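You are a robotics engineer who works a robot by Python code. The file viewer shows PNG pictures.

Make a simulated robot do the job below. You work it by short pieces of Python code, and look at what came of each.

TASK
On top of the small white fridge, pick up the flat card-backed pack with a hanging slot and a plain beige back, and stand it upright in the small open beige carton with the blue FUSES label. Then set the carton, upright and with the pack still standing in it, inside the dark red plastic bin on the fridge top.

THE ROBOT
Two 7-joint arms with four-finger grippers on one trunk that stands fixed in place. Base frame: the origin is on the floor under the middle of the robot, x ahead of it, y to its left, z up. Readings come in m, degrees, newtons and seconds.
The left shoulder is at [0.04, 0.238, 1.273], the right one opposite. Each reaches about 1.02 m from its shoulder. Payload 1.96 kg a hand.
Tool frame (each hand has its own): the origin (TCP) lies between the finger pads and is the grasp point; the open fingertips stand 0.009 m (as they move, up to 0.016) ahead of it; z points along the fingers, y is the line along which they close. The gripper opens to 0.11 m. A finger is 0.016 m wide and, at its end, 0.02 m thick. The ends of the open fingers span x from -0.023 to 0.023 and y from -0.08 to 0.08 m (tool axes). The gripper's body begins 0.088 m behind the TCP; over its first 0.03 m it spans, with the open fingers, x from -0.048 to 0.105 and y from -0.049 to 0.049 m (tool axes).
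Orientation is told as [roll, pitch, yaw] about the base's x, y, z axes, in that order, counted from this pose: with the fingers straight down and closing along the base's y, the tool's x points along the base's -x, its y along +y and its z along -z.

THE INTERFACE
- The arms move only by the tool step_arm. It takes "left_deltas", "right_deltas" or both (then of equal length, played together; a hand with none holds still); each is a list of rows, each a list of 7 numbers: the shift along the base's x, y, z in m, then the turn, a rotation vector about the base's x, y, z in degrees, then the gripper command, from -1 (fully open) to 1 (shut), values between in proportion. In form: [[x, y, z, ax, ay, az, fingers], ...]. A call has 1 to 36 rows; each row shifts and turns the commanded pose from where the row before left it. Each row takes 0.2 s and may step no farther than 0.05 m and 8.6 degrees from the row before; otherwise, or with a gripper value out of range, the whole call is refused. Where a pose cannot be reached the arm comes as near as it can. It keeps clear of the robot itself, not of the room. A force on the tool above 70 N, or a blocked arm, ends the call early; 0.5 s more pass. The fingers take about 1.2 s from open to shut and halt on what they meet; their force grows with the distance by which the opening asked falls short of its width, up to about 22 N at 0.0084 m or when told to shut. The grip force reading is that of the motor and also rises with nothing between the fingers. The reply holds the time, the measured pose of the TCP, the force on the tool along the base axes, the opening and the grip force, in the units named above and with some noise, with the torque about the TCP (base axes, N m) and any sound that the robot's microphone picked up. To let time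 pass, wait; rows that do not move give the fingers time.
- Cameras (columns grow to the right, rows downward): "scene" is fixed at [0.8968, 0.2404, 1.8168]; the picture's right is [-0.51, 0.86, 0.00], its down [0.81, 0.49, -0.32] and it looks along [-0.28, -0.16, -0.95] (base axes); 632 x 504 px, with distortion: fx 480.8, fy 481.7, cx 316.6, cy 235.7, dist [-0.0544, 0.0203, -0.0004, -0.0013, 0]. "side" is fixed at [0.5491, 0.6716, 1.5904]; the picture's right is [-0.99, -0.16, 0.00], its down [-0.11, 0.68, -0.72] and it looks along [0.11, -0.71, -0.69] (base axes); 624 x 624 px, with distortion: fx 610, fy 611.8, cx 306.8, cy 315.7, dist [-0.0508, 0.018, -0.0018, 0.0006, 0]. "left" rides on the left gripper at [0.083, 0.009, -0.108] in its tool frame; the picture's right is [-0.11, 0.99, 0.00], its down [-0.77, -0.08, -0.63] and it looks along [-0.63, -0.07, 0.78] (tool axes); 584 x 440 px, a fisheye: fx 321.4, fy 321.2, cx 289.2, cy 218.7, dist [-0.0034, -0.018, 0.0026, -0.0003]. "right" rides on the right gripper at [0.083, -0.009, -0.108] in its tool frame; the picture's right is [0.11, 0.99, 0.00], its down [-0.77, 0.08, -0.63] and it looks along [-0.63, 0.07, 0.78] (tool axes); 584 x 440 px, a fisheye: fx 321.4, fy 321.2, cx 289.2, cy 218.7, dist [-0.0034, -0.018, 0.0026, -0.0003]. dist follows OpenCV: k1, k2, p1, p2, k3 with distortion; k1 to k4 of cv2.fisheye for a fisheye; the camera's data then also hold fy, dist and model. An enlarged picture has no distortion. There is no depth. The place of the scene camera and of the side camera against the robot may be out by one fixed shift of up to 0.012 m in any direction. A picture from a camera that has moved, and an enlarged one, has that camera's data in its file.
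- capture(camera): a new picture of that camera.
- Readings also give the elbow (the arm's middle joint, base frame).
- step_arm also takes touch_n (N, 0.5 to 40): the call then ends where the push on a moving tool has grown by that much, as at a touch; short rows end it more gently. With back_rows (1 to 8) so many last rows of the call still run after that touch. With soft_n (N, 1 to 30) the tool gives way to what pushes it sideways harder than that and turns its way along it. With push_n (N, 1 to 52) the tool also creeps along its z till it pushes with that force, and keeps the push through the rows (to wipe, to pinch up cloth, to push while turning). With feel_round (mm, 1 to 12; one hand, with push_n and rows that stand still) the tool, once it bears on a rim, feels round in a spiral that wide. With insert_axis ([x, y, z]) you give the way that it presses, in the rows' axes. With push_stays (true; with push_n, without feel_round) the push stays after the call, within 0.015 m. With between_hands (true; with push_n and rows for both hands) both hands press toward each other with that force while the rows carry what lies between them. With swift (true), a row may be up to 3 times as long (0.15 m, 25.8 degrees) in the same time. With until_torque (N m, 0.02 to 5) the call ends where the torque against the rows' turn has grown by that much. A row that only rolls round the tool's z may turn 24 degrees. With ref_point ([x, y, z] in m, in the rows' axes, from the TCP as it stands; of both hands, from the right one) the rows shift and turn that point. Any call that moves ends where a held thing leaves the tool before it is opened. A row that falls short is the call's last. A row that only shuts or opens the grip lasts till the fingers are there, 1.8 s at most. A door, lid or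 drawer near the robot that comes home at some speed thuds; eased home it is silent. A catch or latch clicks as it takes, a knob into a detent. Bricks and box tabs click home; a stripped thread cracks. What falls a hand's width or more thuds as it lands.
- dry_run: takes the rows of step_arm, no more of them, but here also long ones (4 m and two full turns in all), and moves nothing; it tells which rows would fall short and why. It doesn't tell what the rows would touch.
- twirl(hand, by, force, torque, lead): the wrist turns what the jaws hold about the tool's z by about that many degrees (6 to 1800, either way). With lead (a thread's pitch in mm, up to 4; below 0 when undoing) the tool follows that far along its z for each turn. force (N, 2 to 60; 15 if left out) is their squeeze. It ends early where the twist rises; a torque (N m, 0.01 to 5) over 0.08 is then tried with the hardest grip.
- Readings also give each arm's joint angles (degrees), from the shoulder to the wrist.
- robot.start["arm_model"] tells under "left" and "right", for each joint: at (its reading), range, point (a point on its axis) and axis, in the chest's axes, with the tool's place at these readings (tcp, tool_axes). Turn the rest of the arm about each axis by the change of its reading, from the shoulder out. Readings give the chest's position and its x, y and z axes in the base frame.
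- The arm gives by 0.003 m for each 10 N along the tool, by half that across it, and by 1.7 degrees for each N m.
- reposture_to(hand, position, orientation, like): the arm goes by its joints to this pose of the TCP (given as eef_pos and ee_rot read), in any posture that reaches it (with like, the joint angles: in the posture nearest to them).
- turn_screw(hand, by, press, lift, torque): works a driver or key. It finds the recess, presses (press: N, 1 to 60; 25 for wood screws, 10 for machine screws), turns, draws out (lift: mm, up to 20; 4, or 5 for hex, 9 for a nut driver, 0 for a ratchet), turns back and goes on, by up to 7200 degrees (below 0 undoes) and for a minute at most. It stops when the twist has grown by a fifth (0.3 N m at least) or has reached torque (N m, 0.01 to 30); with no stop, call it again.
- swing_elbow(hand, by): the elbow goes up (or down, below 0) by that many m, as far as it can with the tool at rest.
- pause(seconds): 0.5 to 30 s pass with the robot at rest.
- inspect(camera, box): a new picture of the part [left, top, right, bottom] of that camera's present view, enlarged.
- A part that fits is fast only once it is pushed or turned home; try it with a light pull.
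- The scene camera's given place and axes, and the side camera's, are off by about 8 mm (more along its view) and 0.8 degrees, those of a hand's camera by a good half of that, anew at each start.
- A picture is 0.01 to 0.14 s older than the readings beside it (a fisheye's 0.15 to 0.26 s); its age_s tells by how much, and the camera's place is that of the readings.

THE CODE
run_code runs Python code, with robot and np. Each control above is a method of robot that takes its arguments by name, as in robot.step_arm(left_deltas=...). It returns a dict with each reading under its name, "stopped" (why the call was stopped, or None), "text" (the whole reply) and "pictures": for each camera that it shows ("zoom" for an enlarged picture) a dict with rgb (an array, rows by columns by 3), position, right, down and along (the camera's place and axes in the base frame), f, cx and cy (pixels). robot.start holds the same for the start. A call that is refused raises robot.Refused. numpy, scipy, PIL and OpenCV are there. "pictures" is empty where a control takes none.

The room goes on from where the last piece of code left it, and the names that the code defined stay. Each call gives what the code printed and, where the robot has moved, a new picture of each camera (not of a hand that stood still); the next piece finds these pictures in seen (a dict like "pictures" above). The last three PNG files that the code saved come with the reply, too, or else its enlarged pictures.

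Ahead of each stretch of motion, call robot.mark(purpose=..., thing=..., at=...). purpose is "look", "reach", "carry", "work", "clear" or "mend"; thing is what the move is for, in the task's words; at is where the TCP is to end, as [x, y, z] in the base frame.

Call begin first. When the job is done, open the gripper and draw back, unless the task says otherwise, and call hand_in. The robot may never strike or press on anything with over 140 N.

Request:
begin()

```text
The code runs in /workdir/runs/start0.
time_s: 0.0
left_eef_pos: [0.3988, 0.2006, 1.1799]
left_ee_rot: [-0.1, 0.1, 1.5]
left_force: [-0.6, -0.4, 0.3]
left_torque: [-0.01, -0.03, 0.05]
left_width: 0.1098
left_finger_force: 0.1
left_joint angles: [104.2, 46.9, -82.0, 132.9, -110.6, 119.0, -131.0]
left_elbow: [0.3561, 0.5361, 1.3573]
right_eef_pos: [0.5074, -0.146, 1.2165]
right_ee_rot: [0.0, 0.0, 1.3]
right_force: [-0.5, 0.4, 0.3]
right_torque: [0.0, 0.0, -0.04]
right_width: 0.1097
right_finger_force: 0.0
right_joint angles: [106.8, 35.7, -85.6, 111.1, -113.6, 121.3, -145.7]
right_elbow: [0.4004, -0.47, 1.3856]
chest position: [-0.0003, 0.0002, 1.2722]
chest axes: [[1.0, 0.0, 0.0], [0.0, 1.0, 0.0], [0.0, 0.0, 1.0]]
at 0 s; pictures: scene, right, left, side
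```

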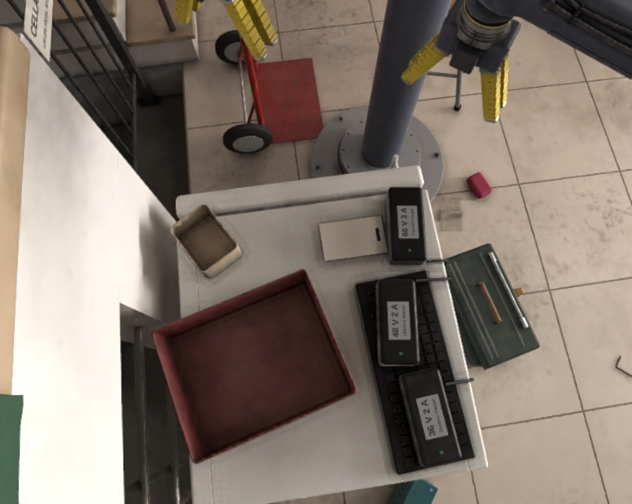

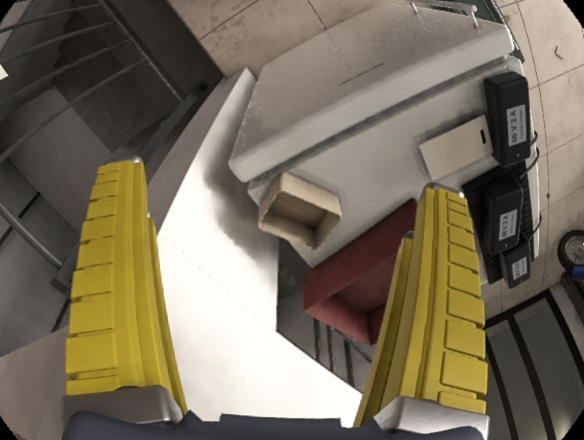

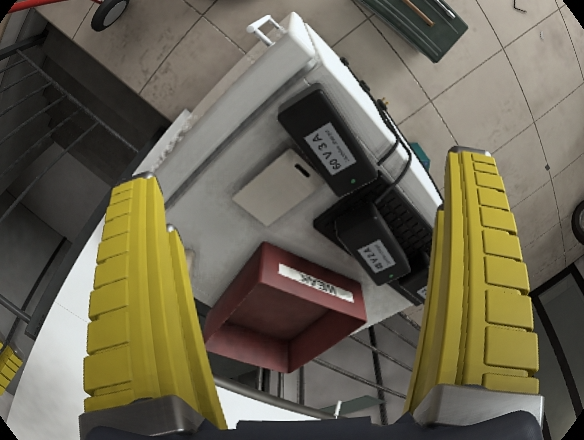

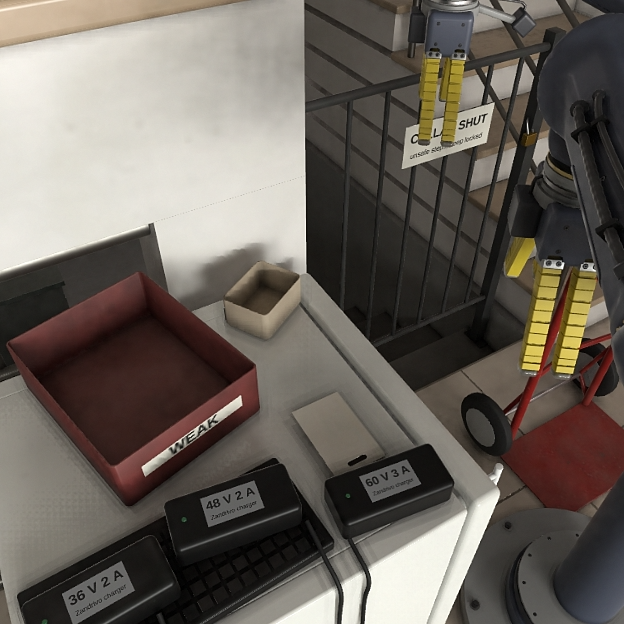

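```python
import json
print(robot.start.keys())
for k,v in robot.start['pictures'].items():
    print(k,{a:(b if a!='rgb' else b.shape) for a,b in v.items()})
print(robot.start['arm_model'])
Z={}
Z['sc_pack']=robot.inspect(camera='scene',box=[300,180,420,280])
Z['si_pack']=robot.inspect(camera='side',box=[280,375,410,505])
Z['si_cart']=robot.inspect(camera='side',box=[210,245,320,355])
print(Z['sc_pack'].keys()); print({a:(b if a!='rgb' else b.shape) for a,b in Z['sc_pack']['pictures']['zoom'].items()})
```

```text
dict_keys(['stopped', 'text', 'time_s', 'left_eef_pos', 'left_ee_rot', 'left_force', 'left_torque', 'left_width', 'left_finger_force', 'left_joint angles', 'left_elbow', 'right_eef_pos', 'right_ee_rot', 'right_force', 'right_torque', 'right_width', 'right_finger_force', 'right_joint angles', 'right_elbow', 'chest position', 'chest axes', 'pictures', 'arm_model'])
scene {'position': array([0.8968, 0.2404, 1.8168]), 'right': array([-0.5126,  0.8586,  0.    ]), 'down': array([ 0.8131,  0.4854, -0.3214]), 'along': array([-0.276 , -0.1648, -0.9469]), 'f': 480.8, 'cx': 316.6, 'cy': 235.7, 'fy': 481.7, 'dist': array([-0.0544,  0.0203, -0.0004, -0.0013,  0.    ]), 'model': 'radial', 'age_s': 0.105, 'rgb': (504, 632, 3)}
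right {'position': array([ 0.4231, -0.158 ,  1.3237]), 'right': array([-1.271e-01,  9.919e-01,  3.000e-04]), 'down': array([0.7702, 0.0985, 0.6302]), 'along': array([ 0.625 ,  0.0804, -0.7765]), 'f': 321.4, 'cx': 289.2, 'cy': 218.7, 'fy': 321.2, 'dist': array([-0.0034, -0.018 ,  0.0026, -0.0003]), 'model': 'fisheye', 'age_s': 0.203, 'rgb': (440, 584, 3)}
left {'position': array([0.3141, 0.2079, 1.2862]), 'right': array([ 0.0796,  0.9968, -0.0017]), 'down': array([ 0.7749, -0.0609,  0.6291]), 'along': array([ 0.627 , -0.0514, -0.7773]), 'f': 321.4, 'cx': 289.2, 'cy': 218.7, 'fy': 321.2, 'dist': array([-0.0034, -0.018 ,  0.0026, -0.0003]), 'model': 'fisheye', 'age_s': 0.242, 'rgb': (440, 584, 3)}
side {'position': array([0.5491, 0.6716, 1.5904]), 'right': array([-0.9872, -0.1592,  0.    ]), 'down': array([-0.1104,  0.6845, -0.7206]), 'along': array([ 0.1147, -0.7114, -0.6933]), 'f': 610.0, 'cx': 306.8, 'cy': 315.7, 'fy': 611.8, 'dist': array([-0.0508,  0.018 , -0.0018,  0.0006,  0.    ]), 'model': 'radial', 'age_s': 0.082, 'rgb': (624, 624, 3)}
{'left': {'at': [104.19, 46.92, -82.01, 132.89, -110.58, 119.01, -131.01], 'range': [[-66.0, 170.0], [-23.0, 147.0], [-147.0, 147.0], [2.0, 144.0], [-164.0, 164.0], [-164.0, 164.0], [-172.0, 172.0]], 'point': [[0.04, 0.1611, 0.0], [0.04, 0.2383, 0.0], [0.1279, 0.3353, 0.0222], [0.3551, 0.5391, 0.0844], [0.3904, 0.4325, 0.1081], [0.3993, 0.2007, 0.1349], [0.3992, 0.2006, 0.0799]], 'axis': [[0.0, -1.0, 0.0], [-0.2451, 0.0, 0.9695], [-0.6622, -0.7304, -0.1674], [0.3412, -0.095, -0.9352], [-0.0381, 0.9927, -0.1147], [0.6385, 0.586, 0.4989], [0.0009, 0.0013, 1.0]], 'slides': [False, False, False, False, False, False, False], 'tcp': [0.3991, 0.2004, -0.093], 'tool_axes': [[-0.9997, -0.0266, 0.0009], [-0.0266, 0.9996, -0.0013], [-0.0009, -0.0013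, -1.0]]}, 'right': {'at': [106.78, 35.68, -85.64, 111.14, -113.65, 121.29, -145.73], 'range': [[-66.0, 170.0], [-23.0, 147.0], [-147.0, 147.0], [2.0, 144.0], [-164.0, 164.0], [-164.0, 164.0], [-172.0, 172.0]], 'point': [[0.04, -0.1611, 0.0], [0.04, -0.2383, 0.0], [0.1432, -0.3158, 0.0311], [0.4018, -0.4696, 0.1117], [0.4562, -0.3718, 0.1372], [0.5073, -0.1463, 0.1699], [0.5072, -0.1462, 0.1149]], 'axis': [[0.0, -1.0, 0.0], [0.2887, 0.0, -0.9574], [0.7777, -0.5833, 0.2345], [-0.3303, -0.0617, 0.9419], [0.2185, 0.9658, 0.1399], [-0.5043, 0.7044, -0.4995], [-0.0003, 0.0007, -1.0]], 'slides': [False, False, False, False, False, False, False], 'tcp': [0.5072, -0.1461, -0.058], 'tool_axes': [[-0.9997, -0.0233, 0.0003], [-0.0233, 0.9997, 0.0007], [-0.0003, 0.0007, -1.0]]}}
dict_keys(['stopped', 'text', '5.03 times; it has an f, cx and cy of its own', 'pictures'])
{'position': array([0.8968, 0.2404, 1.8168]), 'right': array([-0.5126,  0.8586,  0.    ]), 'down': array([ 0.8131,  0.4854, -0.3214]), 'along': array([-0.276 , -0.1648, -0.9469]), 'f': 2419.8, 'cx': 96.4, 'cy': 280.7, 'age_s': 0.105, 'rgb': (504, 632, 3)}
at 0 s; pictures: 002_zoom.png, 003_zoom.png, 004_zoom.png
```

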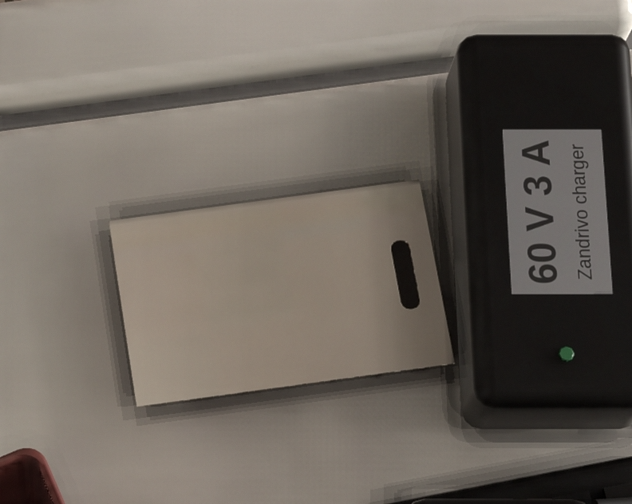

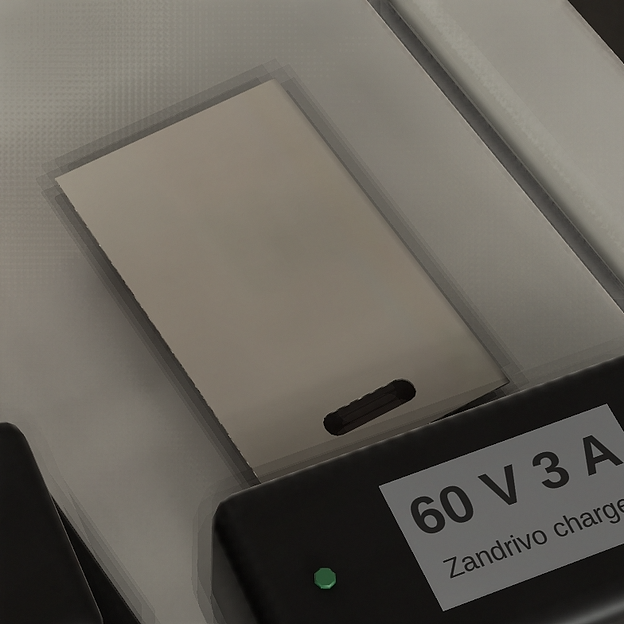

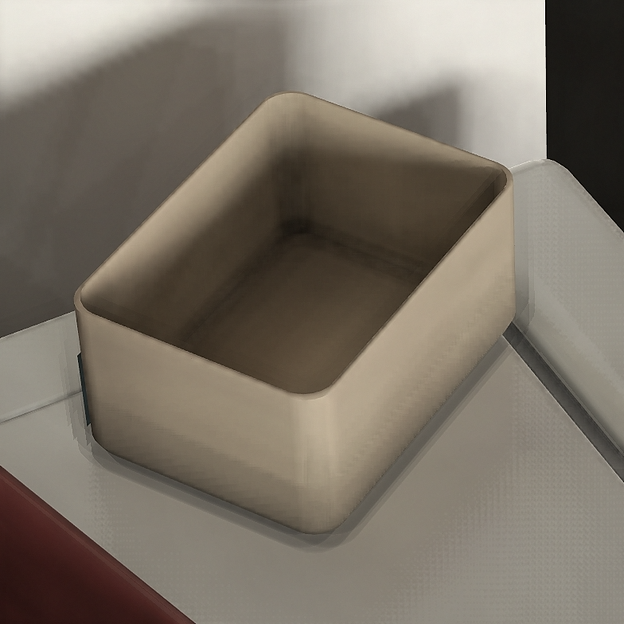

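```python
Z['l_pack']=robot.inspect(camera='left',box=[220,135,340,235])
Z['r_pack']=robot.inspect(camera='right',box=[405,100,510,195])
Z['r_cart']=robot.inspect(camera='right',box=[245,160,355,260])
for k in ['l_pack','r_pack','r_cart']:
    print({a:(b if a!='rgb' else b.shape) for a,b in Z[k]['pictures']['zoom'].items()})
```

```text
{'position': array([0.3141, 0.2079, 1.2862]), 'right': array([ 0.0796,  0.9968, -0.0017]), 'down': array([ 0.7749, -0.0609,  0.6291]), 'along': array([ 0.627 , -0.0514, -0.7773]), 'f': 1509.4, 'cx': 337.7, 'cy': 457.7, 'age_s': 0.242, 'rgb': (584, 584, 3)}
{'position': array([ 0.4231, -0.158 ,  1.3237]), 'right': array([-1.271e-01,  9.919e-01,  3.000e-04]), 'down': array([0.7702, 0.0985, 0.6302]), 'along': array([ 0.625 ,  0.0804, -0.7765]), 'f': 1156.7, 'cx': -437.4, 'cy': 611.2, 'age_s': 0.203, 'rgb': (584, 584, 3)}
{'position': array([ 0.4231, -0.158 ,  1.3237]), 'right': array([-1.271e-01,  9.919e-01,  3.000e-04]), 'down': array([0.7702, 0.0985, 0.6302]), 'along': array([ 0.625 ,  0.0804, -0.7765]), 'f': 1669.4, 'cx': 233.3, 'cy': 338.8, 'age_s': 0.203, 'rgb': (584, 584, 3)}
at 0 s; pictures: 005_zoom.png, 006_zoom.png, 007_zoom.png
```

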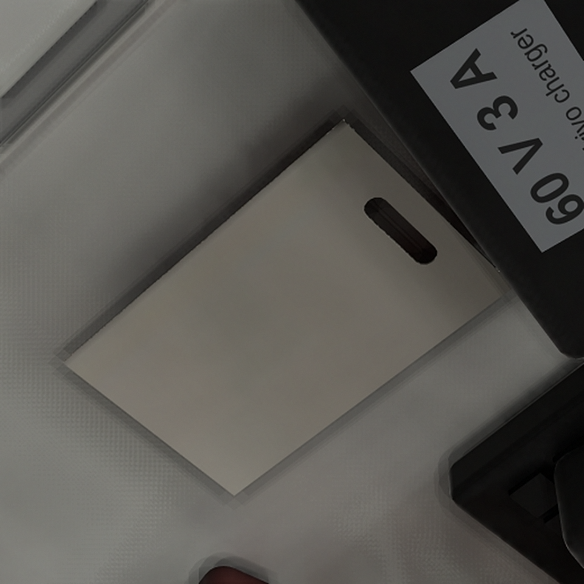

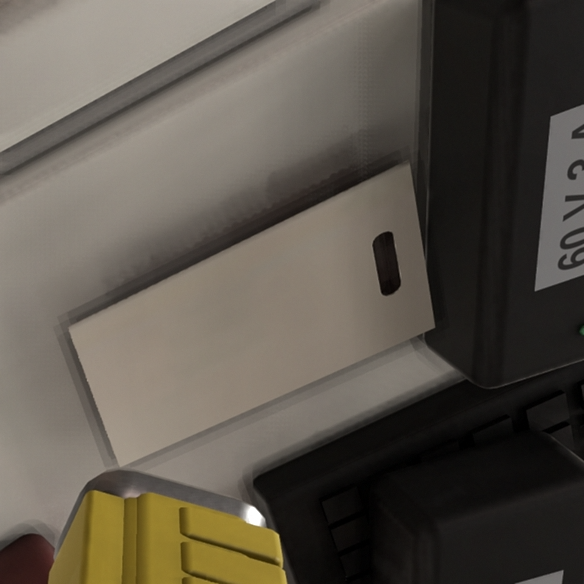

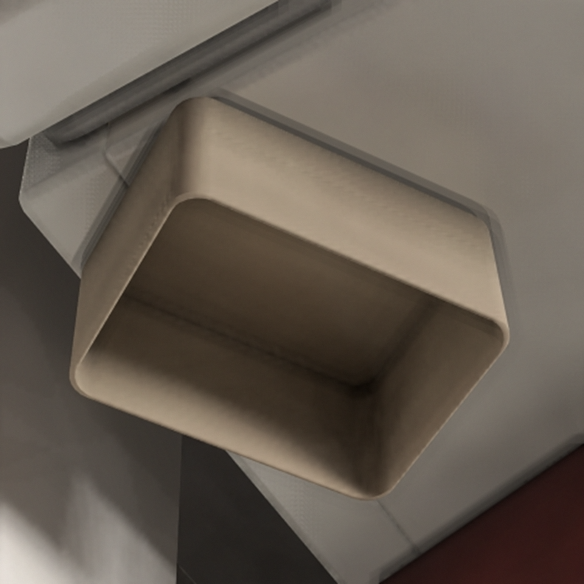

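```python
Z['sc_cart']=robot.inspect(camera='scene',box=[155,190,265,290])
Z['sc_bin']=robot.inspect(camera='scene',box=[135,255,375,475])
Z['si_bin']=robot.inspect(camera='side',box=[0,255,270,525])
```

```text
at 0 s; pictures: 008_zoom.png, 009_zoom.png, 010_zoom.png
```

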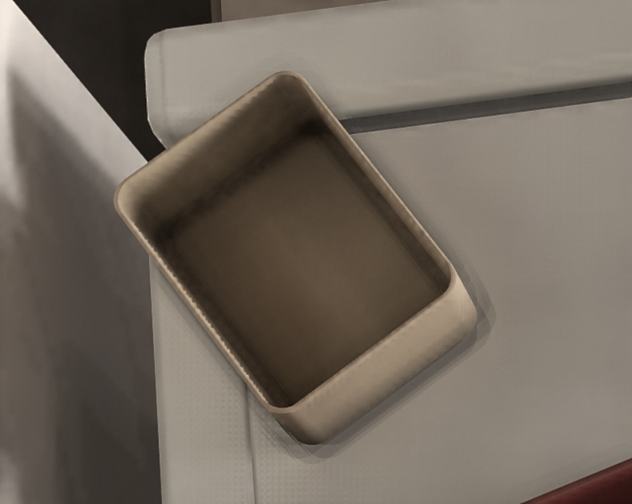

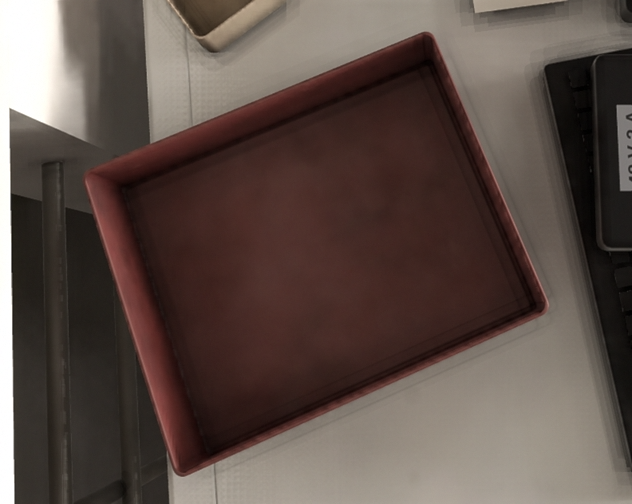

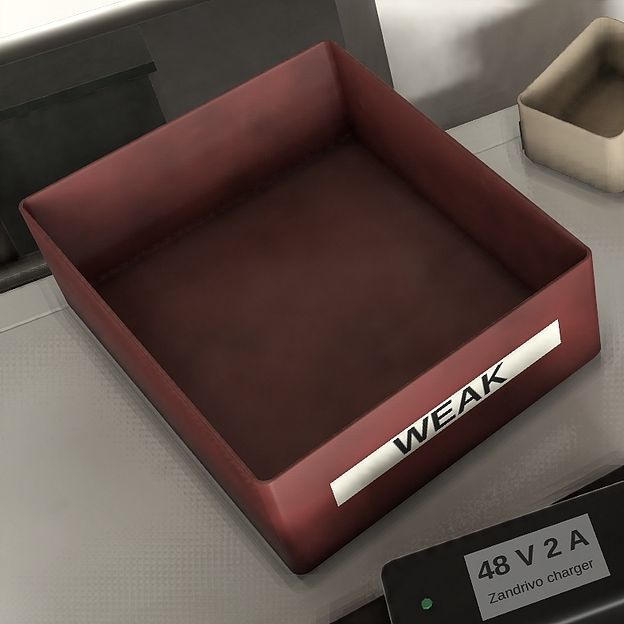

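```python
import cv2
from scipy.spatial.transform import Rotation as R
from scipy.optimize import least_squares
def P(k): 
    v=Z[k]
    return v['pictures']['zoom'] if 'pictures' in v else v
def ray(p,u,v):
    if 'model' in p and p.get('dist') is not None:
        K=np.array([[p['f'],0,p['cx']],[0,p.get('fy',p['f']),p['cy']],[0,0,1.]])
        pt=np.array([[[u,v]]],float)
        if p['model']=='fisheye': xy=cv2.fisheye.undistortPoints(pt,K,np.array(p['dist'],float))[0,0]
        else: xy=cv2.undistortPoints(pt,K,np.array(p['dist'],float))[0,0]
    else: xy=np.array([(u-p['cx'])/p['f'],(v-p['cy'])/p['f']])
    d=xy[0]*np.array(p['right'])+xy[1]*np.array(p['down'])+np.array(p['along'])
    return np.array(p['position'],float),d/np.linalg.norm(d)
def tri(obs):
    A=np.zeros((3,3));b=np.zeros(3);rs=[]
    for k,u,v in obs:
        o,d=ray(P(k),u,v);M=np.eye(3)-np.outer(d,d);A+=M;b+=M@o;rs.append((o,M))
    x=np.linalg.solve(A,b)
    return x,[round(1000*np.linalg.norm(M@(x-o)),1) for o,M in rs]
def onz(k,u,v,z):
    o,d=ray(P(k),u,v);return o+d*(z-o[2])/d[2]
OBS={
'pA':[('sc_pack',110,221),('si_pack',275,78),('l_pack',65,363),('r_pack',70,326)],
'pB':[('sc_pack',420,182),('si_pack',508,382),('l_pack',345,121),('r_pack',410,163)],
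'pC':[('sc_pack',454,365),('l_pack',503,293),('r_pack',435,328)],
'pD':[('sc_pack',136,405),('si_pack',55,178),('l_pack',234,495),('r_pack',118,466)],
'slot':[('sc_pack',405,274),('si_pack',369,407),('l_pack',400,230),('r_pack',386,263)],
'c1':[('sc_cart',285,73),('si_cart',510,175),('r_cart',188,198)],
'c2':[('sc_cart',116,200),('si_cart',287,93),('r_cart',73,387)],
'c3':[('sc_cart',280,411),('si_cart',77,298),('r_cart',378,497)],
'c4':[('sc_cart',453,280),('si_cart',312,396),('r_cart',507,333)],
'b1':[('sc_bin',430,33),('si_bin',590,252)],
'b2':[('sc_bin',86,175),('si_bin',331,41)],
'b3':[('sc_bin',181,475),('si_bin',21,205)],
'b4':[('sc_bin',548,310),('si_bin',268,484)],
'led':[('sc_pack',567,353),('si_pack',325,578)],
'c4b':[('sc_cart',476,322),('si_cart',320,532),('r_cart',490,215)],
}
for k,o in OBS.items():
    x,e=tri(o);print(k,x.round(4),e)
```

```text
pA [0.6006 0.0811 0.8709] [np.float64(14.3), np.float64(6.8), np.float64(10.8), np.float64(6.5)]
pB [0.5193 0.1831 0.8719] [np.float64(13.9), np.float64(6.3), np.float64(9.9), np.float64(7.1)]
pC [0.5821 0.2285 0.8788] [np.float64(8.9), np.float64(10.7), np.float64(4.3)]
pD [0.6627 0.1306 0.8712] [np.float64(14.1), np.float64(7.3), np.float64(11.1), np.float64(7.1)]
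slot [0.5579 0.1972 0.8715] [np.float64(14.0), np.float64(6.4), np.float64(10.2), np.float64(6.8)]
c1 [ 0.6953 -0.1386  0.9102] [np.float64(10.4), np.float64(11.5), np.float64(7.7)]
c2 [ 0.7729 -0.1666  0.9099] [np.float64(8.6), np.float64(11.6), np.float64(7.8)]
c3 [ 0.8108 -0.0603  0.9106] [np.float64(9.0), np.float64(9.9), np.float64(6.5)]
c4 [ 0.7338 -0.0324  0.9099] [np.float64(9.6), np.float64(10.9), np.float64(7.3)]
b1 [0.7123 0.104  0.93  ] [np.float64(4.4), np.float64(4.4)]
b2 [ 0.9553 -0.0772  0.9223] [np.float64(2.7), np.float64(2.7)]
b3 [1.0973 0.1198 0.9237] [np.float64(3.1), np.float64(3.1)]
b4 [0.853  0.2976 0.9262] [np.float64(2.0), np.float64(2.0)]
led [0.5568 0.2596 0.878 ] [np.float64(5.4), np.float64(5.4)]
c4b [ 0.7328 -0.0323  0.8507] [np.float64(9.6), np.float64(8.6), np.float64(5.5)]
at 0 s; pictures: none, as the robot has not moved
```

```python
Z['si_lf']=robot.inspect(camera='side',box=[490,230,620,390])
Z['si_rf']=robot.inspect(camera='side',box=[390,40,500,160])
Z['sc_lf']=robot.inspect(camera='scene',box=[385,5,535,130])
```

```text
at 0 s; pictures: 011_zoom.png, 012_zoom.png, 013_zoom.png
```

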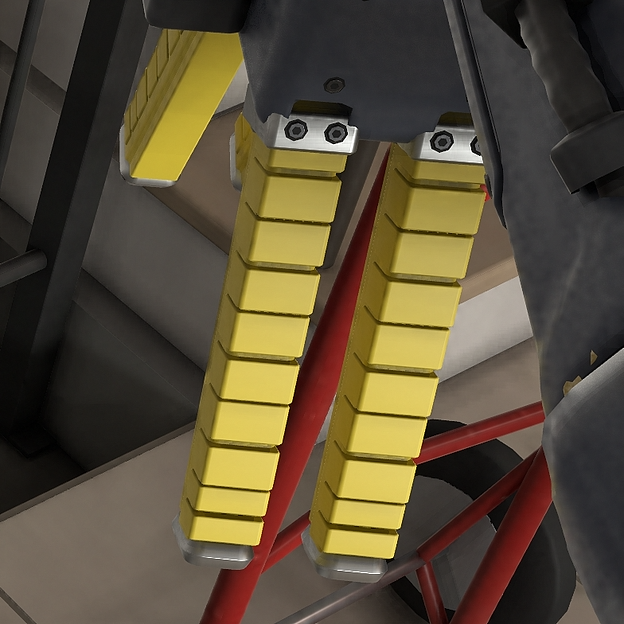

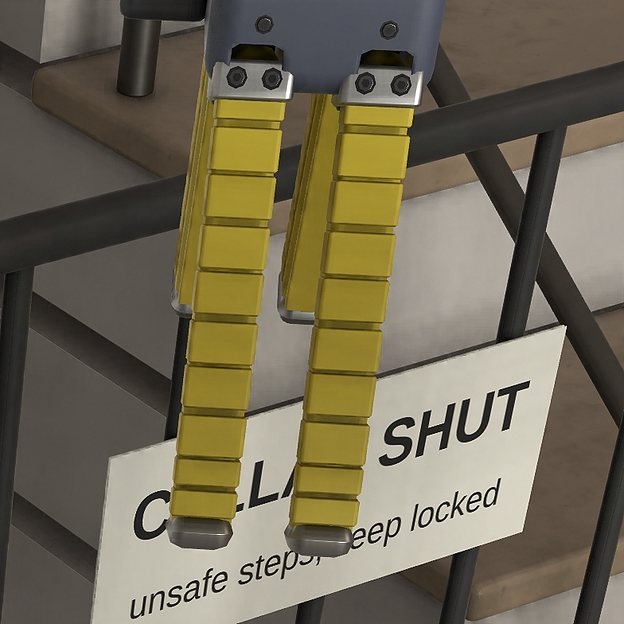

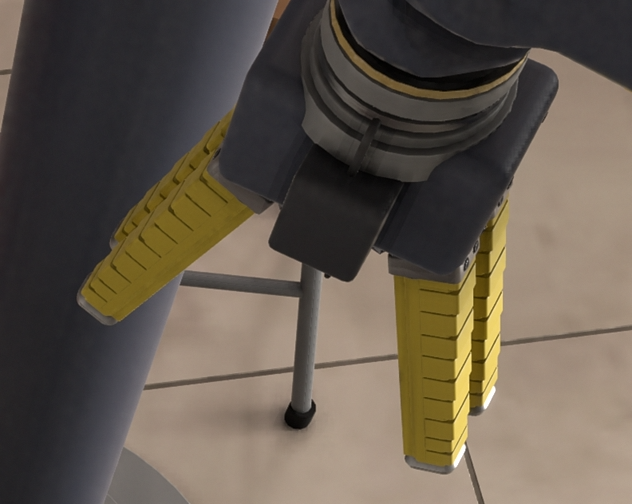

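```python
Z['sc_rf']=robot.inspect(camera='scene',box=[165,0,290,80])
Z['l_bin']=robot.inspect(camera='left',box=[190,225,380,385])
Z['r_bin']=robot.inspect(camera='right',box=[290,185,440,355])
```

```text
at 0 s; pictures: 014_zoom.png, 015_zoom.png, 016_zoom.png
```

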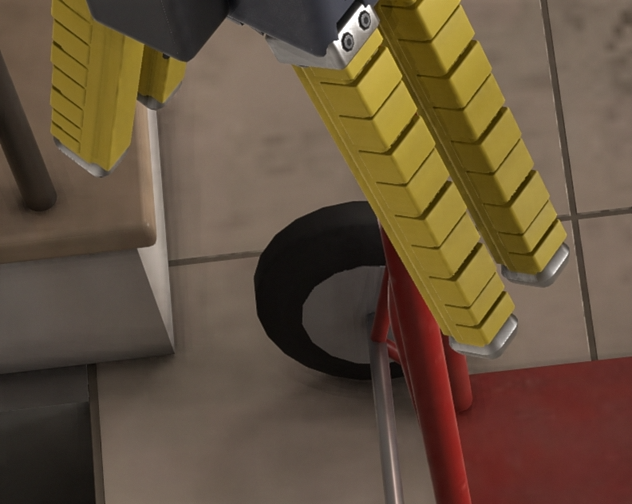

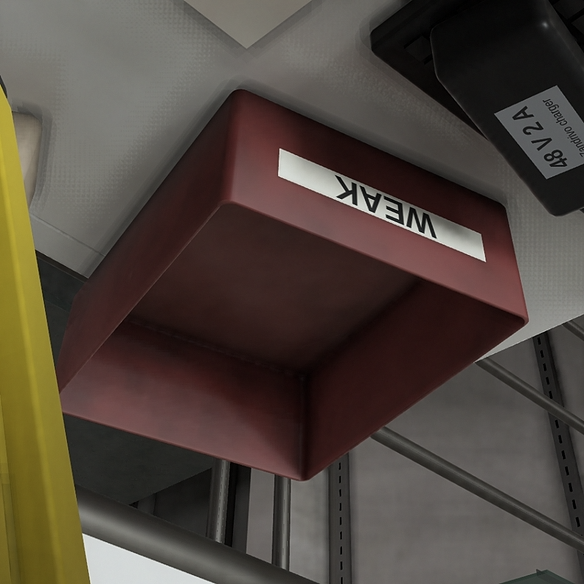

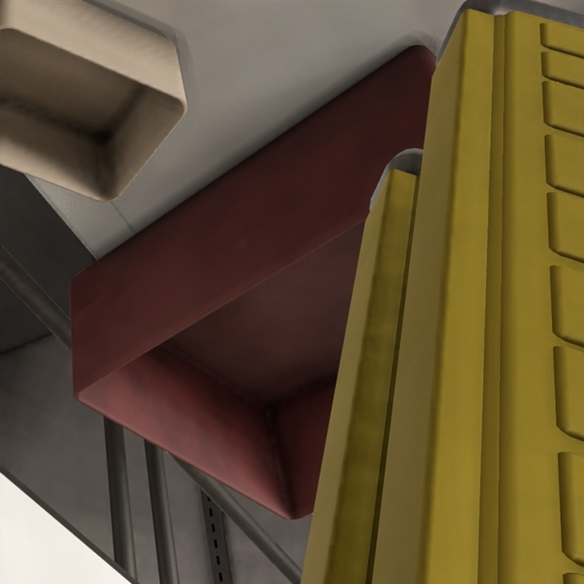

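```python
OBS['b1']+= [('l_bin',224,203)]
OBS['b2']+= [('r_bin',76,397)]
OBS['b3']+= [('l_bin',304,479),('r_bin',293,519)]
OBS['b4']+= [('l_bin',528,320)]
OBS['w1']=[('si_bin',559,319),('l_bin',278,176)]
OBS['w2']=[('si_bin',560,342),('l_bin',280,149)]
OBS['w3']=[('si_bin',331,483),('l_bin',486,262)]
OBS['w4']=[('si_bin',337,507),('l_bin',481,234)]
OBS['lab1']=[('sc_pack',502,129),('l_pack',410,70)]
OBS['lab2']=[('sc_pack',512,294),('si_pack',379,485),('l_pack',542,252),('r_pack',535,291)]
OBS['lab1']+=[('si_pack',611,404),('r_pack',551,115)]
OBS['b1b']=[('si_bin',600,352),('l_bin',238,90),('r_bin',420,45)]
del OBS['c4b']
CAM={'sc':'scene','si':'side','l':'left','r':'right'}
def toolR(rpy):
    return R.from_euler('xyz',rpy,degrees=True).as_matrix()@np.diag([-1.,1,-1])
S=robot.start
print(toolR(S['left_ee_rot']).T.round(4))
FT=[('left',-1,1,'si_lf',216,557),('left',1,1,'si_lf',348,570),('left',-1,-1,'si_lf',148,178),
('right',-1,1,'si_rf',200,538),('right',1,1,'si_rf',318,544),
('left',-1,1,'sc_lf',435,463),('left',1,1,'sc_lf',481,404),('left',-1,-1,'sc_lf',98,313),
('right',-1,1,'sc_rf',485,343),('right',1,1,'sc_rf',537,273),('right',-1,-1,'sc_rf',85,160)]
names=list(OBS)
def corr(p,cam,c):
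    # c: 6 vec: shift(m), rotvec(rad) in camera axes
    M=np.array([p['right'],p['down'],p['along']],float).T
    U,_,Vt=np.linalg.svd(M);M=U@Vt
    return np.array(p['position'])+M@c[:3], M@R.from_rotvec(c[3:]).as_matrix()
def proj(p,pos,M,X):
    q=M.T@(X-pos);return np.array([p['f']*q[0]/q[2]+p['cx'],p['f']*q[1]/q[2]+p['cy']])
cams=['sc','si','l','r']
def unpack(x):
    C={c:x[6*i:6*i+6] for i,c in enumerate(cams)}
    sh=x[24:27];ft=x[27:30];X=x[30:].reshape(-1,3)
    return C,sh,ft,dict(zip(names,X))
def camof(k,C,sh):
    c=k.split('_')[0];pos,M=corr(P(k),c,C[c])
    if c in('sc','si'):pos=pos+sh
    return pos,M
def res(x):
    C,sh,ft,X=unpack(x);r=[]
    for n in names:
        for k,u,v in OBS[n]:
            pos,M=camof(k,C,sh)
            s=1.5 if n[0] in 'pwls' else 4
            r+=list((proj(P(k),pos,M,X[n])-[u,v])/s)
    for h,sx,sy,k,u,v in FT:
        Xf=np.array(S[h+'_eef_pos'])+toolR(S[h+'_ee_rot'])@(ft*[sx,sy,1])
        pos,M=camof(k,C,sh);r+=list((proj(P(k),pos,M,Xf)-[u,v])/7)
    for c in cams:
        s=1 if c in('sc','si') else .55
        r+=list(C[c][:3]/(s*np.array([.004,.004,.008])))+list(C[c][3:]/np.radians(.5*s))
    r+=list(sh/.005)+list((ft-[.015,.069,.006])/[.001,.003,.002])
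    for g in(['c1','c2','c3','c4'],['b1','b2','b3','b4'],['w1','w3'],['lab1','lab2']):
        z=np.array([X[n][2] for n in g]);r+=list((z-z.mean())/.001)
    return np.array(r)
x0=np.concatenate([np.zeros(27),[.015,.069,.006]]+[tri(OBS[n])[0] for n in names])
sol=least_squares(res,x0,x_scale=.01,loss='soft_l1')
C,sh,ft,X=unpack(sol.x)
print(sol.cost,sh,ft)
for c in cams:print(c,(C[c][:3]*1000).round(1),np.degrees(C[c][3:]).round(2))
for n in names:print(n,X[n].round(4))
print(res(sol.x).round(1))
```

```text
[[-0.9997 -0.0262  0.0017]
 [-0.0262  0.9997 -0.0017]
 [-0.0017 -0.0018 -1.    ]]
29.54912835260908 [-0.00081379 -0.00058269  0.00220502] [0.0152921  0.07191979 0.00664981]
sc [ 4.5 -0.7  5.6] [-0.69  0.19  0.07]
si [-1.6 -6.8  1.8] [ 0.12 -0.28  0.04]
l [-6.2  4.8  2. ] [-0.01 -0.64 -0.28]
r [ 1.3 -1.3 -0.9] [0.14 0.11 0.12]
pA [0.6027 0.0802 0.8764]
pB [0.5222 0.1811 0.8766]
pC [0.5843 0.2296 0.8785]
pD [0.6647 0.1293 0.8759]
slot [0.5607 0.1952 0.8759]
c1 [ 0.6974 -0.1339  0.9141]
c2 [ 0.7745 -0.162   0.914 ]
c3 [ 0.8127 -0.0564  0.9143]
c4 [ 0.736  -0.0284  0.914 ]
b1 [0.7177 0.1151 0.9538]
b2 [ 0.9519 -0.0565  0.9537]
b3 [1.0894 0.1319 0.9535]
b4 [0.853  0.3037 0.9537]
led [0.5666 0.2669 0.9034]
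w1 [0.7326 0.1447 0.9222]
w2 [0.7338 0.1447 0.8983]
w3 [0.8311 0.2796 0.9222]
w4 [0.8324 0.2799 0.8973]
lab1 [0.4951 0.201  0.9026]
lab2 [0.5554 0.2369 0.9029]
b1b [0.717  0.1168 0.8571]
[-0.   0.5  0.5  0.4 -0.8 -0.   0.3  0.6 -0.4 -0.3  0.1  0.4  0.2  0.9
  0.  -0.8 -0.8 -1.9  5.8 -0.6 -0.5  1.5  0.3  1.1  0.1 -0.2 -0.9 -0.1
  0.4 -0.1 -0.1  0.5  0.8  0.1 -0.   0.4 -0.1 -0.   0.4  0.1 -0.3 -0.4
 -0.1 -0.3 -0.2 -0.9 -1.  -0.2  0.4 -0.5  0.1  0.1  0.3  0.6 -0.5  0.5
 -0.   0.5  0.2 -0.4  0.1 -0.1 -0.3  0.1 -0.1  0.1  0.1 -0.4  0.2 -0.2
 -0.5 -0.3 -0.  -0.4  0.4 -0.  -0.  -0.5  0.2  0.1 -0.1  0.1  0.4 -0.8
 -0.9 -0.2 -0.2 -0.4  0.   0.6  0.3 -0.2 -0.1 -0.4  0.3 -0.3 -0.  -0.
  0.  -0.  -0.1 -0.2  0.2 -0.3 -0.1 -0.3  0.3 -0.3  0.5 -0.1 -0.4 -0.2
 -1.  -0.1  0.3 -0.2  0.2 -0.2  0.1  0.3 -0.1  0.5 -0.3 -0.2 -0.2 -0.4
  0.2 -0.2  0.  -0.1 -0.5 -0.2 -0.2 -0.2  0.2 -1.5 -0.8  0.4 -0.2  0.7
  0.  -0.3 -2.3 -0.3  0.8 -0.8  0.1  0.1  0.1 -0.2  0.9 -0.9  1.1 -0.2
  0.7 -1.4  0.4  0.1 -0.4 -1.7  0.2  0.2 -0.6  0.1 -2.8  2.2  0.5 -0.
 -2.3 -1.   0.6 -0.6 -0.2  0.5  0.4  0.5 -0.2 -0.1  0.4  0.3  1.   0.3
 -0.  -0.1  0.2 -0.1  0.1  0.  -0.2  0.  -0.   0.  -0.2  0.2]
at 0 s; pictures: none, as the robot has not moved
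```

```python
from PIL import Image
for k in ['scene','side','left','right']:
    Z[{'scene':'sc','side':'si','left':'l','right':'r'}[k]+'_0']=S['pictures'][k]
def cray(k,u,v):
    p=P(k);o,d=ray(p,u,v)
    M0=np.array([p['right'],p['down'],p['along']],float).T
    pos,M=camof(k,C,sh)
    d=M@np.linalg.solve(M0,d)
    return pos,d/np.linalg.norm(d)
def conz(k,u,v,z):
    o,d=cray(k,u,v);return o+d*(z-o[2])/d[2]
def ctri(obs):
    A=np.zeros((3,3));b=np.zeros(3);rs=[]
    for k,u,v in obs:
        o,d=cray(k,u,v);M=np.eye(3)-np.outer(d,d);A+=M;b+=M@o;rs.append((o,M))
    x=np.linalg.solve(A,b)
    return x,[float(round(1000*np.linalg.norm(M@(x-o)),1)) for o,M in rs]
def cproj(k,Xs):
    p=P(k);pos,M=camof(k,C,sh);q=(np.atleast_2d(Xs)-pos)@M
    if 'model' in p:
        K=np.array([[p['f'],0,p['cx']],[0,p.get('fy',p['f']),p['cy']],[0,0,1.]])
        if p['model']=='fisheye': return cv2.fisheye.projectPoints(q[None].astype(float),np.zeros(3),np.zeros(3),K,np.array(p['dist'],float))[0][0]
        return cv2.projectPoints(q.astype(float),np.zeros(3),np.zeros(3),K,np.array(p['dist'],float))[0][:,0]
    return np.c_[p['f']*q[:,0]/q[:,2]+p['cx'],p['f']*q[:,1]/q[:,2]+p['cy']]
def ortho(k,z,x0,x1,y0,y1,res=0.001):
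    xs=np.arange(x1,x0,-res);ys=np.arange(y1,y0,-res)
    G=np.stack(np.meshgrid(xs,ys,indexing='ij'),-1).reshape(-1,2)
    uv=cproj(k,np.c_[G,np.full(len(G),z)]).reshape(len(xs),len(ys),2).astype(np.float32)
    return cv2.remap(P(k)['rgb'],uv[...,0],uv[...,1],cv2.INTER_LINEAR)
pc=np.mean([X[n] for n in['pA','pB','pC','pD']],0)
u=(X['pB']-X['pA']+X['pC']-X['pD']);u[2]=0;print('len',np.linalg.norm(u)/2);u/=np.linalg.norm(u)
w=np.array([u[1],-u[0],0]);print(pc,u,w,(X['pD']-X['pA'])@w,(X['pC']-X['pB'])@w)
def inpack(p):return ((p-pc)@u).round(4),((p-pc)@w).round(4),p[2].round(4)
print('charger top edge',inpack(conz('sc_pack',463,40,.903)),inpack(conz('sc_pack',476,400,.903)))
print('charger base edge',inpack(conz('sc_pack',447,75,.856)),inpack(conz('sc_pack',462,420,.856)))
kb=ctri([('sc_bin',544,66),('l_pack',451,468),('r_pack',254,476)]);print('kb corner',kb,inpack(kb[0]))
print('kb edge',inpack(conz('sc_bin',631,47,kb[0][2])))
print('48V corner',inpack(conz('sc_bin',596,58,.925)))
print('bin corner',inpack(X['b1']))
print('door groove',ctri([('sc_cart',150,40),('si_cart',548,160)]))
for uv in [(178,197),(418,168),(486,466),(192,500)]:print(conz('sc_0',*uv,.854).round(3))
# wall end edge: vertical line seen from scene and side and right
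def vline(obs):
    A=[];b=[]
    for k,u_,v_ in obs:
        o,d=cray(k,u_,v_);n=np.array([-d[1],d[0]]);n/=np.linalg.norm(n);A.append(n);b.append(n@o[:2])
    return np.linalg.lstsq(np.array(A),np.array(b),rcond=None)[:2]
print('wall end',vline([('si_0',305,100),('si_0',306,260),('sc_0',60,85),('sc_0',135,170),('sc_cart',140,155)]))
print('wall corner',ctri([('sc_0',120,303),('si_0',153,224),('r_0',277,331)]))
Z['l_f1']=robot.inspect(camera='left',box=[70,160,250,430])
Z['l_f2']=robot.inspect(camera='left',box=[390,135,570,420])
im=P('r_pack')['rgb'].astype(float);Image.fromarray(np.clip((im-30)*2,0,255).astype(np.uint8)).save('a.png')
Image.fromarray(P('l_f1')['rgb']).save('b.png');Image.fromarray(P('l_f2')['rgb']).save('c.png')
```

```text
len 0.1288128360579322
[0.59347007 0.15505701 0.87685787] [-0.62432822  0.78116213  0.        ] [0.78116213 0.62432822 0.        ] 0.07908770347222827 0.078742553719325
charger top edge (np.float64(0.0885), np.float64(-0.0886), np.float64(0.903)) (np.float64(0.0654), np.float64(0.0622), np.float64(0.903))
charger base edge (np.float64(0.0893), np.float64(-0.0929), np.float64(0.856)) (np.float64(0.0676), np.float64(0.0582), np.float64(0.856))
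kb corner (array([0.67151431, 0.20666867, 0.8588306 ]), [1.0, 1.3, 0.4]) (np.float64(-0.0084), np.float64(0.0932), np.float64(0.8588))
kb edge (np.float64(0.0717), np.float64(0.086), np.float64(0.8588))
48V corner (np.float64(0.0277), np.float64(0.1052), np.float64(0.925))
bin corner (np.float64(-0.1088), np.float64(0.0721), np.float64(0.9538))
door groove (array([ 0.70010401, -0.22174351,  0.84678997]), [0.1, 0.1])
[ 0.699 -0.218  0.854]
[0.371 0.197 0.854]
[0.845 0.582 0.854]
[1.167 0.148 0.854]
wall end (array([ 0.71343166, -0.29417664]), array([3.37962845e-05]))
wall corner (array([ 0.93857412, -0.11287519,  1.011359  ]), [1.0, 0.8, 0.3])
at 0 s; pictures: a.png, b.png, c.png
```

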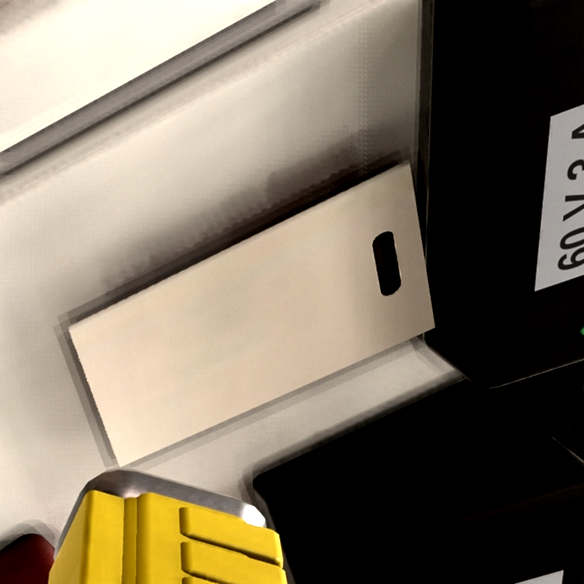

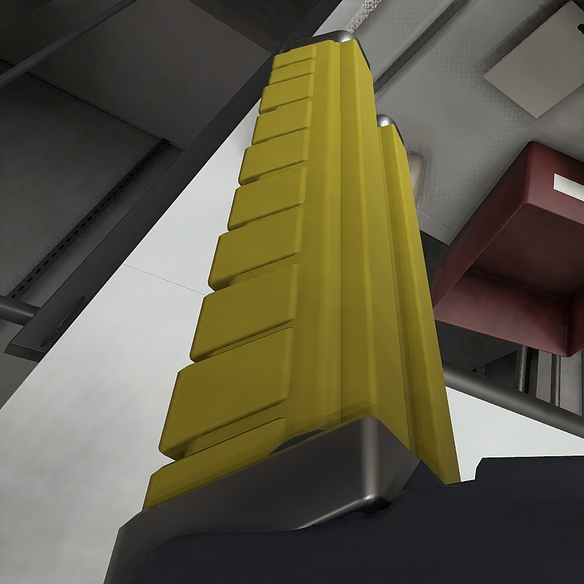

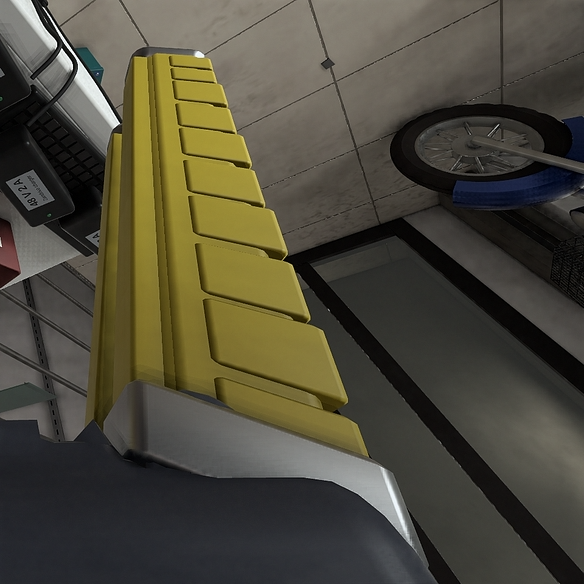

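```python
Rl=toolR(S['left_ee_rot']);pl=np.array(S['left_eef_pos'])
def fing(k,u_,v_,xt=.023,raw=True,Rl=Rl,pl=pl):
    o,d=(ray(P(k),u_,v_) if raw else cray(k,u_,v_));o=Rl.T@(o-pl);d=Rl.T@d
    return (o+d*(xt-o[0])/d[0]).round(4)
for raw in (True,False):
    print('f1 inner',fing('l_f1',355,42,raw=raw),fing('l_f1',374,415,raw=raw),'outer',fing('l_f1',274,56,raw=raw),fing('l_f1',160,448,raw=raw))
    print('f2 inner',fing('l_f2',135,57,raw=raw),fing('l_f2',133,381,raw=raw),'outer',fing('l_f2',208,58,raw=raw),fing('l_f2',347,402,raw=raw))
AM=S['arm_model'];CH=np.array(S['chest position'])
def fk(q,h='left'):
    m=AM[h];T=np.eye(4);pts=[]
    for i in range(7):
        a=np.array(m['axis'][i]);a=a/np.linalg.norm(a);p=np.array(m['point'][i])
        pts.append(T[:3,:3]@p+T[:3,3]+CH)
        Rr=R.from_rotvec(a*np.radians(q[i]-m['at'][i])).as_matrix();E=np.eye(4);E[:3,:3]=Rr;E[:3,3]=p-Rr@p;T=T@E
    return T[:3,:3]@np.array(m['tcp'])+T[:3,3]+CH,T[:3,:3]@np.array(m['tool_axes']).T,np.array(pts)
def ik(p,Rm,q0,h='left'):
    rg=np.array(AM[h]['range'])
    def f(q):
        a,b,_=fk(q,h);return np.r_[(a-p)*1000,np.degrees(R.from_matrix(b@Rm.T).as_rotvec())*5,(q-q0)*.01]
    s=least_squares(f,np.clip(q0,rg[:,0]+1,rg[:,1]-1),bounds=(rg[:,0],rg[:,1]));return s.x,np.linalg.norm(s.fun[:6])
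def hd(a):return np.array([np.cos(np.radians(a)),np.sin(np.radians(a)),0])
def frame(x,z):
    z=np.array(z,float);z/=np.linalg.norm(z);x=np.array(x,float);x-=z*(x@z);x/=np.linalg.norm(x);return np.c_[x,np.cross(z,x),z]
UP=np.array([0,0,1.])
cc=np.mean([X[n] for n in['c1','c2','c3','c4']],0)
cs=X['c2']-X['c1']+X['c3']-X['c4'];cs[2]=0;cs/=np.linalg.norm(cs);cl=np.cross(UP,cs)
print(cc,cs,cl,np.degrees(np.arctan2(cs[1],cs[0])))
# carton rim edges
for k,pts in [('sc_cart',[(200,122),(375,170),(365,350),(196,313)]),('si_cart',[(400,128),(420,282),(190,350),(175,192)]),('r_cart',[(350,252),(128,287),(225,448),(450,418)])]:
    print(k,[(float(((conz(k,*p_,.914)-cc)@cs).round(4)),float(((conz(k,*p_,.914)-cc)@cl).round(4))) for p_ in pts])
ims=[]
for k in['sc_cart','si_cart','r_cart']:
    ims.append(ortho(k,.914,cc[0]-.08,cc[0]+.08,cc[1]-.08,cc[1]+.08,.0004)[:400,:400])
Image.fromarray(np.hstack(ims)).save('a.png')
```

```text
f1 inner [ 0.023  -0.0555  0.0054] [ 0.023  -0.0206 -0.0852] outer [ 0.023  -0.0768  0.0019] [ 0.023  -0.046  -0.0877]
f2 inner [0.023  0.0709 0.0053] [ 0.023   0.0322 -0.086 ] outer [0.023  0.0905 0.0004] [ 0.023   0.0574 -0.0893]
f1 inner [ 0.023  -0.0594 -0.0039] [ 0.023  -0.0256 -0.0883] outer [ 0.023  -0.0794 -0.0072] [ 0.023  -0.0493 -0.0909]
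f2 inner [ 0.023   0.0585 -0.0033] [ 0.023   0.0235 -0.0885] outer [ 0.023   0.0766 -0.0077] [ 0.023   0.0469 -0.0914]
[ 0.75517371 -0.0952038   0.91410854] [ 0.93938365 -0.34286785  0.        ] [ 0.34286785  0.93938365 -0.        ] -20.051695631507723
sc_cart [(-0.0024, -0.061), (-0.0445, -0.0006), (0.0016, 0.0568), (0.0436, 0.0034)]
si_cart [(-0.0004, -0.0589), (-0.0428, -0.0002), (0.0003, 0.0577), (0.0437, 0.0009)]
r_cart [(-0.0454, -0.0035), (-0.0026, -0.0577), (0.0435, -0.0004), (-0.002, 0.0591)]
at 0 s; pictures: a.png
```

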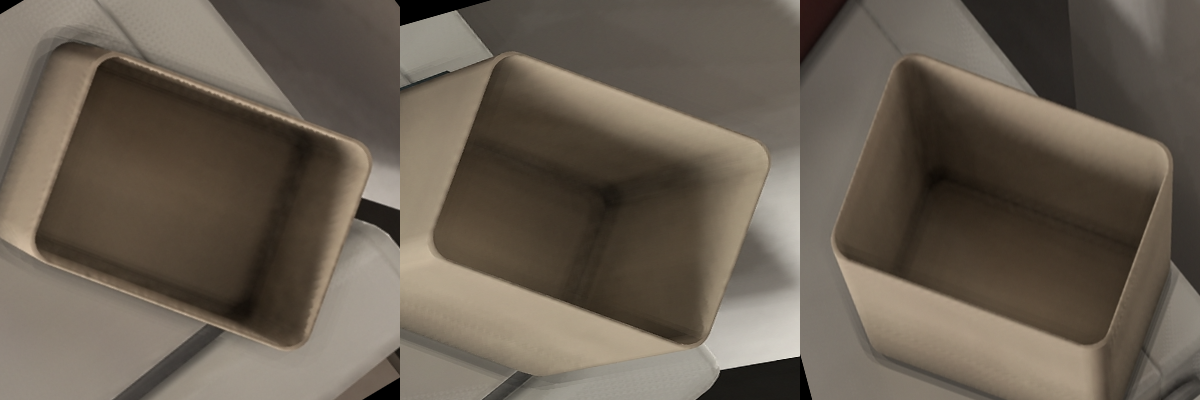

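```python
ST={'left':dict(p=np.array(S['left_eef_pos']),R=toolR(S['left_ee_rot']),g=-1.)}
def gcmd(wd):return float(np.clip(1-2*wd/.11,-1,1))
def longrows(wps,p0=None,R0=None):
    p0=ST['left']['p'] if p0 is None else p0;R0=ST['left']['R'] if R0 is None else R0;rows=[]
    for p,Rm,g in wps:
        rows.append([*map(float,p-p0),*map(float,np.degrees(R.from_matrix(Rm@R0.T).as_rotvec())),g]);p0,R0=p,Rm
    return rows
Rg=frame(u,-UP)
pg=pc+u*.035;pg[2]=.874
def Rlean(a):
    a=np.radians(a);return frame(UP,cs*np.cos(a)-UP*np.sin(a))
pp=cc+cs*.027;pp[2]=.955
def Rpinch(sgn,t=8,c=cs):
    t=np.radians(t);return frame(sgn*np.cross(UP,c),-UP*np.cos(t)+c*np.sin(t))
pn=cc-cs*.0435;pn[2]=.894
base=[(pg+UP*.08,Rg,-1),(pg,Rg,-1),(pg+UP*.10,Rg,1),(pp+UP*.10,Rlean(10),1),(pp,Rlean(10),1),(pp-cs*.05+UP*.04,Rlean(10),-1)]
for sgn in(1,-1):
    wps=base+[(pn+UP*.08,Rpinch(sgn),.4),(pn,Rpinch(sgn),.4),(pn+UP*.12,Rpinch(sgn),1),(np.array([.82,.137,1.02]),Rpinch(sgn),1),(np.array([.82,.137,.897]),Rpinch(sgn),1)]
    r=robot.dry_run(left_deltas=longrows(wps));print(sgn,r['text'])
    q=np.array(S['left_joint angles'])
    for p,Rm,g in wps:
        q,e=ik(p,Rm,q);print(q.round(0),round(e,1),fk(q)[2][3].round(2))
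```

```text
1 left hand would fall short: row 1, 2, 3, 4, 5, 6, 7, 8, 9, 10, 11 (row 1: joint 7 at its end (1 is at the shoulder); short by 0.038 m and 7.0 degrees; another posture of the arm reaches the last pose)
[ 116.   21. -146.  108.  -90.   47. -172.] 19.6 [0.43 0.38 1.43]
[ 107.   19. -147.  102.  -93.   44. -172.] 8.4 [0.45 0.37 1.37]
[ 118.   21. -146.  109.  -90.   48. -172.] 23.2 [0.42 0.38 1.44]
[ 138.  -23. -147.  107. -164.   46. -172.] 289.5 [0.33 0.05 1.55]
[ 128.  -23. -147.  103. -164.   51. -172.] 326.4 [0.37 0.05 1.5 ]
[ 136.  -23. -147.  112. -164.   51. -172.] 293.9 [0.34 0.05 1.54]
[ 114.   -7. -147.   93. -117.   26. -172.] 125.5 [0.45 0.17 1.42]
[ 105.   -7. -147.   88. -122.   27. -172.] 117.9 [0.47 0.17 1.36]
[ 118.   -7. -147.   95. -114.   25. -172.] 131.1 [0.44 0.17 1.45]
[ 111.   16. -147.   91. -138.   23. -172.] 179.7 [0.45 0.35 1.4 ]
[  99.   15. -147.   82. -142.   19. -172.] 160.0 [0.47 0.34 1.32]
-1 left hand would fall short: row 1, 2, 3, 4, 5, 6, 7, 8, 9, 10, 11 (row 1: joint 7 at its end (1 is at the shoulder); short by 0.038 m and 7.0 degrees; another posture of the arm reaches the last pose)
[ 116.   21. -146.  108.  -90.   47. -172.] 19.6 [0.43 0.38 1.43]
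[ 107.   19. -147.  102.  -93.   44. -172.] 8.4 [0.45 0.37 1.37]
[ 118.   21. -146.  109.  -90.   48. -172.] 23.2 [0.42 0.38 1.44]
[ 138.  -23. -147.  107. -164.   46. -172.] 289.5 [0.33 0.05 1.55]
[ 128.  -23. -147.  103. -164.   51. -172.] 326.4 [0.37 0.05 1.5 ]
[ 136.  -23. -147.  112. -164.   51. -172.] 293.9 [0.34 0.05 1.54]
[  91.  -23. -118.    4. -164. -164. -172.] 236.7 [0.44 0.04 1.26]
[  85.  -23. -120.    3. -164. -164. -172.] 271.7 [0.43 0.04 1.22]
[  94.  -23. -117.    5. -164. -164. -172.] 220.2 [0.44 0.04 1.28]
[  95.   -8. -119.    9. -164. -164. -172.] 268.5 [0.47 0.15 1.3 ]
[  86.  -12. -125.    2. -164. -164. -172.] 315.1 [0.46 0.12 1.23]
at 0 s; pictures: scene, side
```

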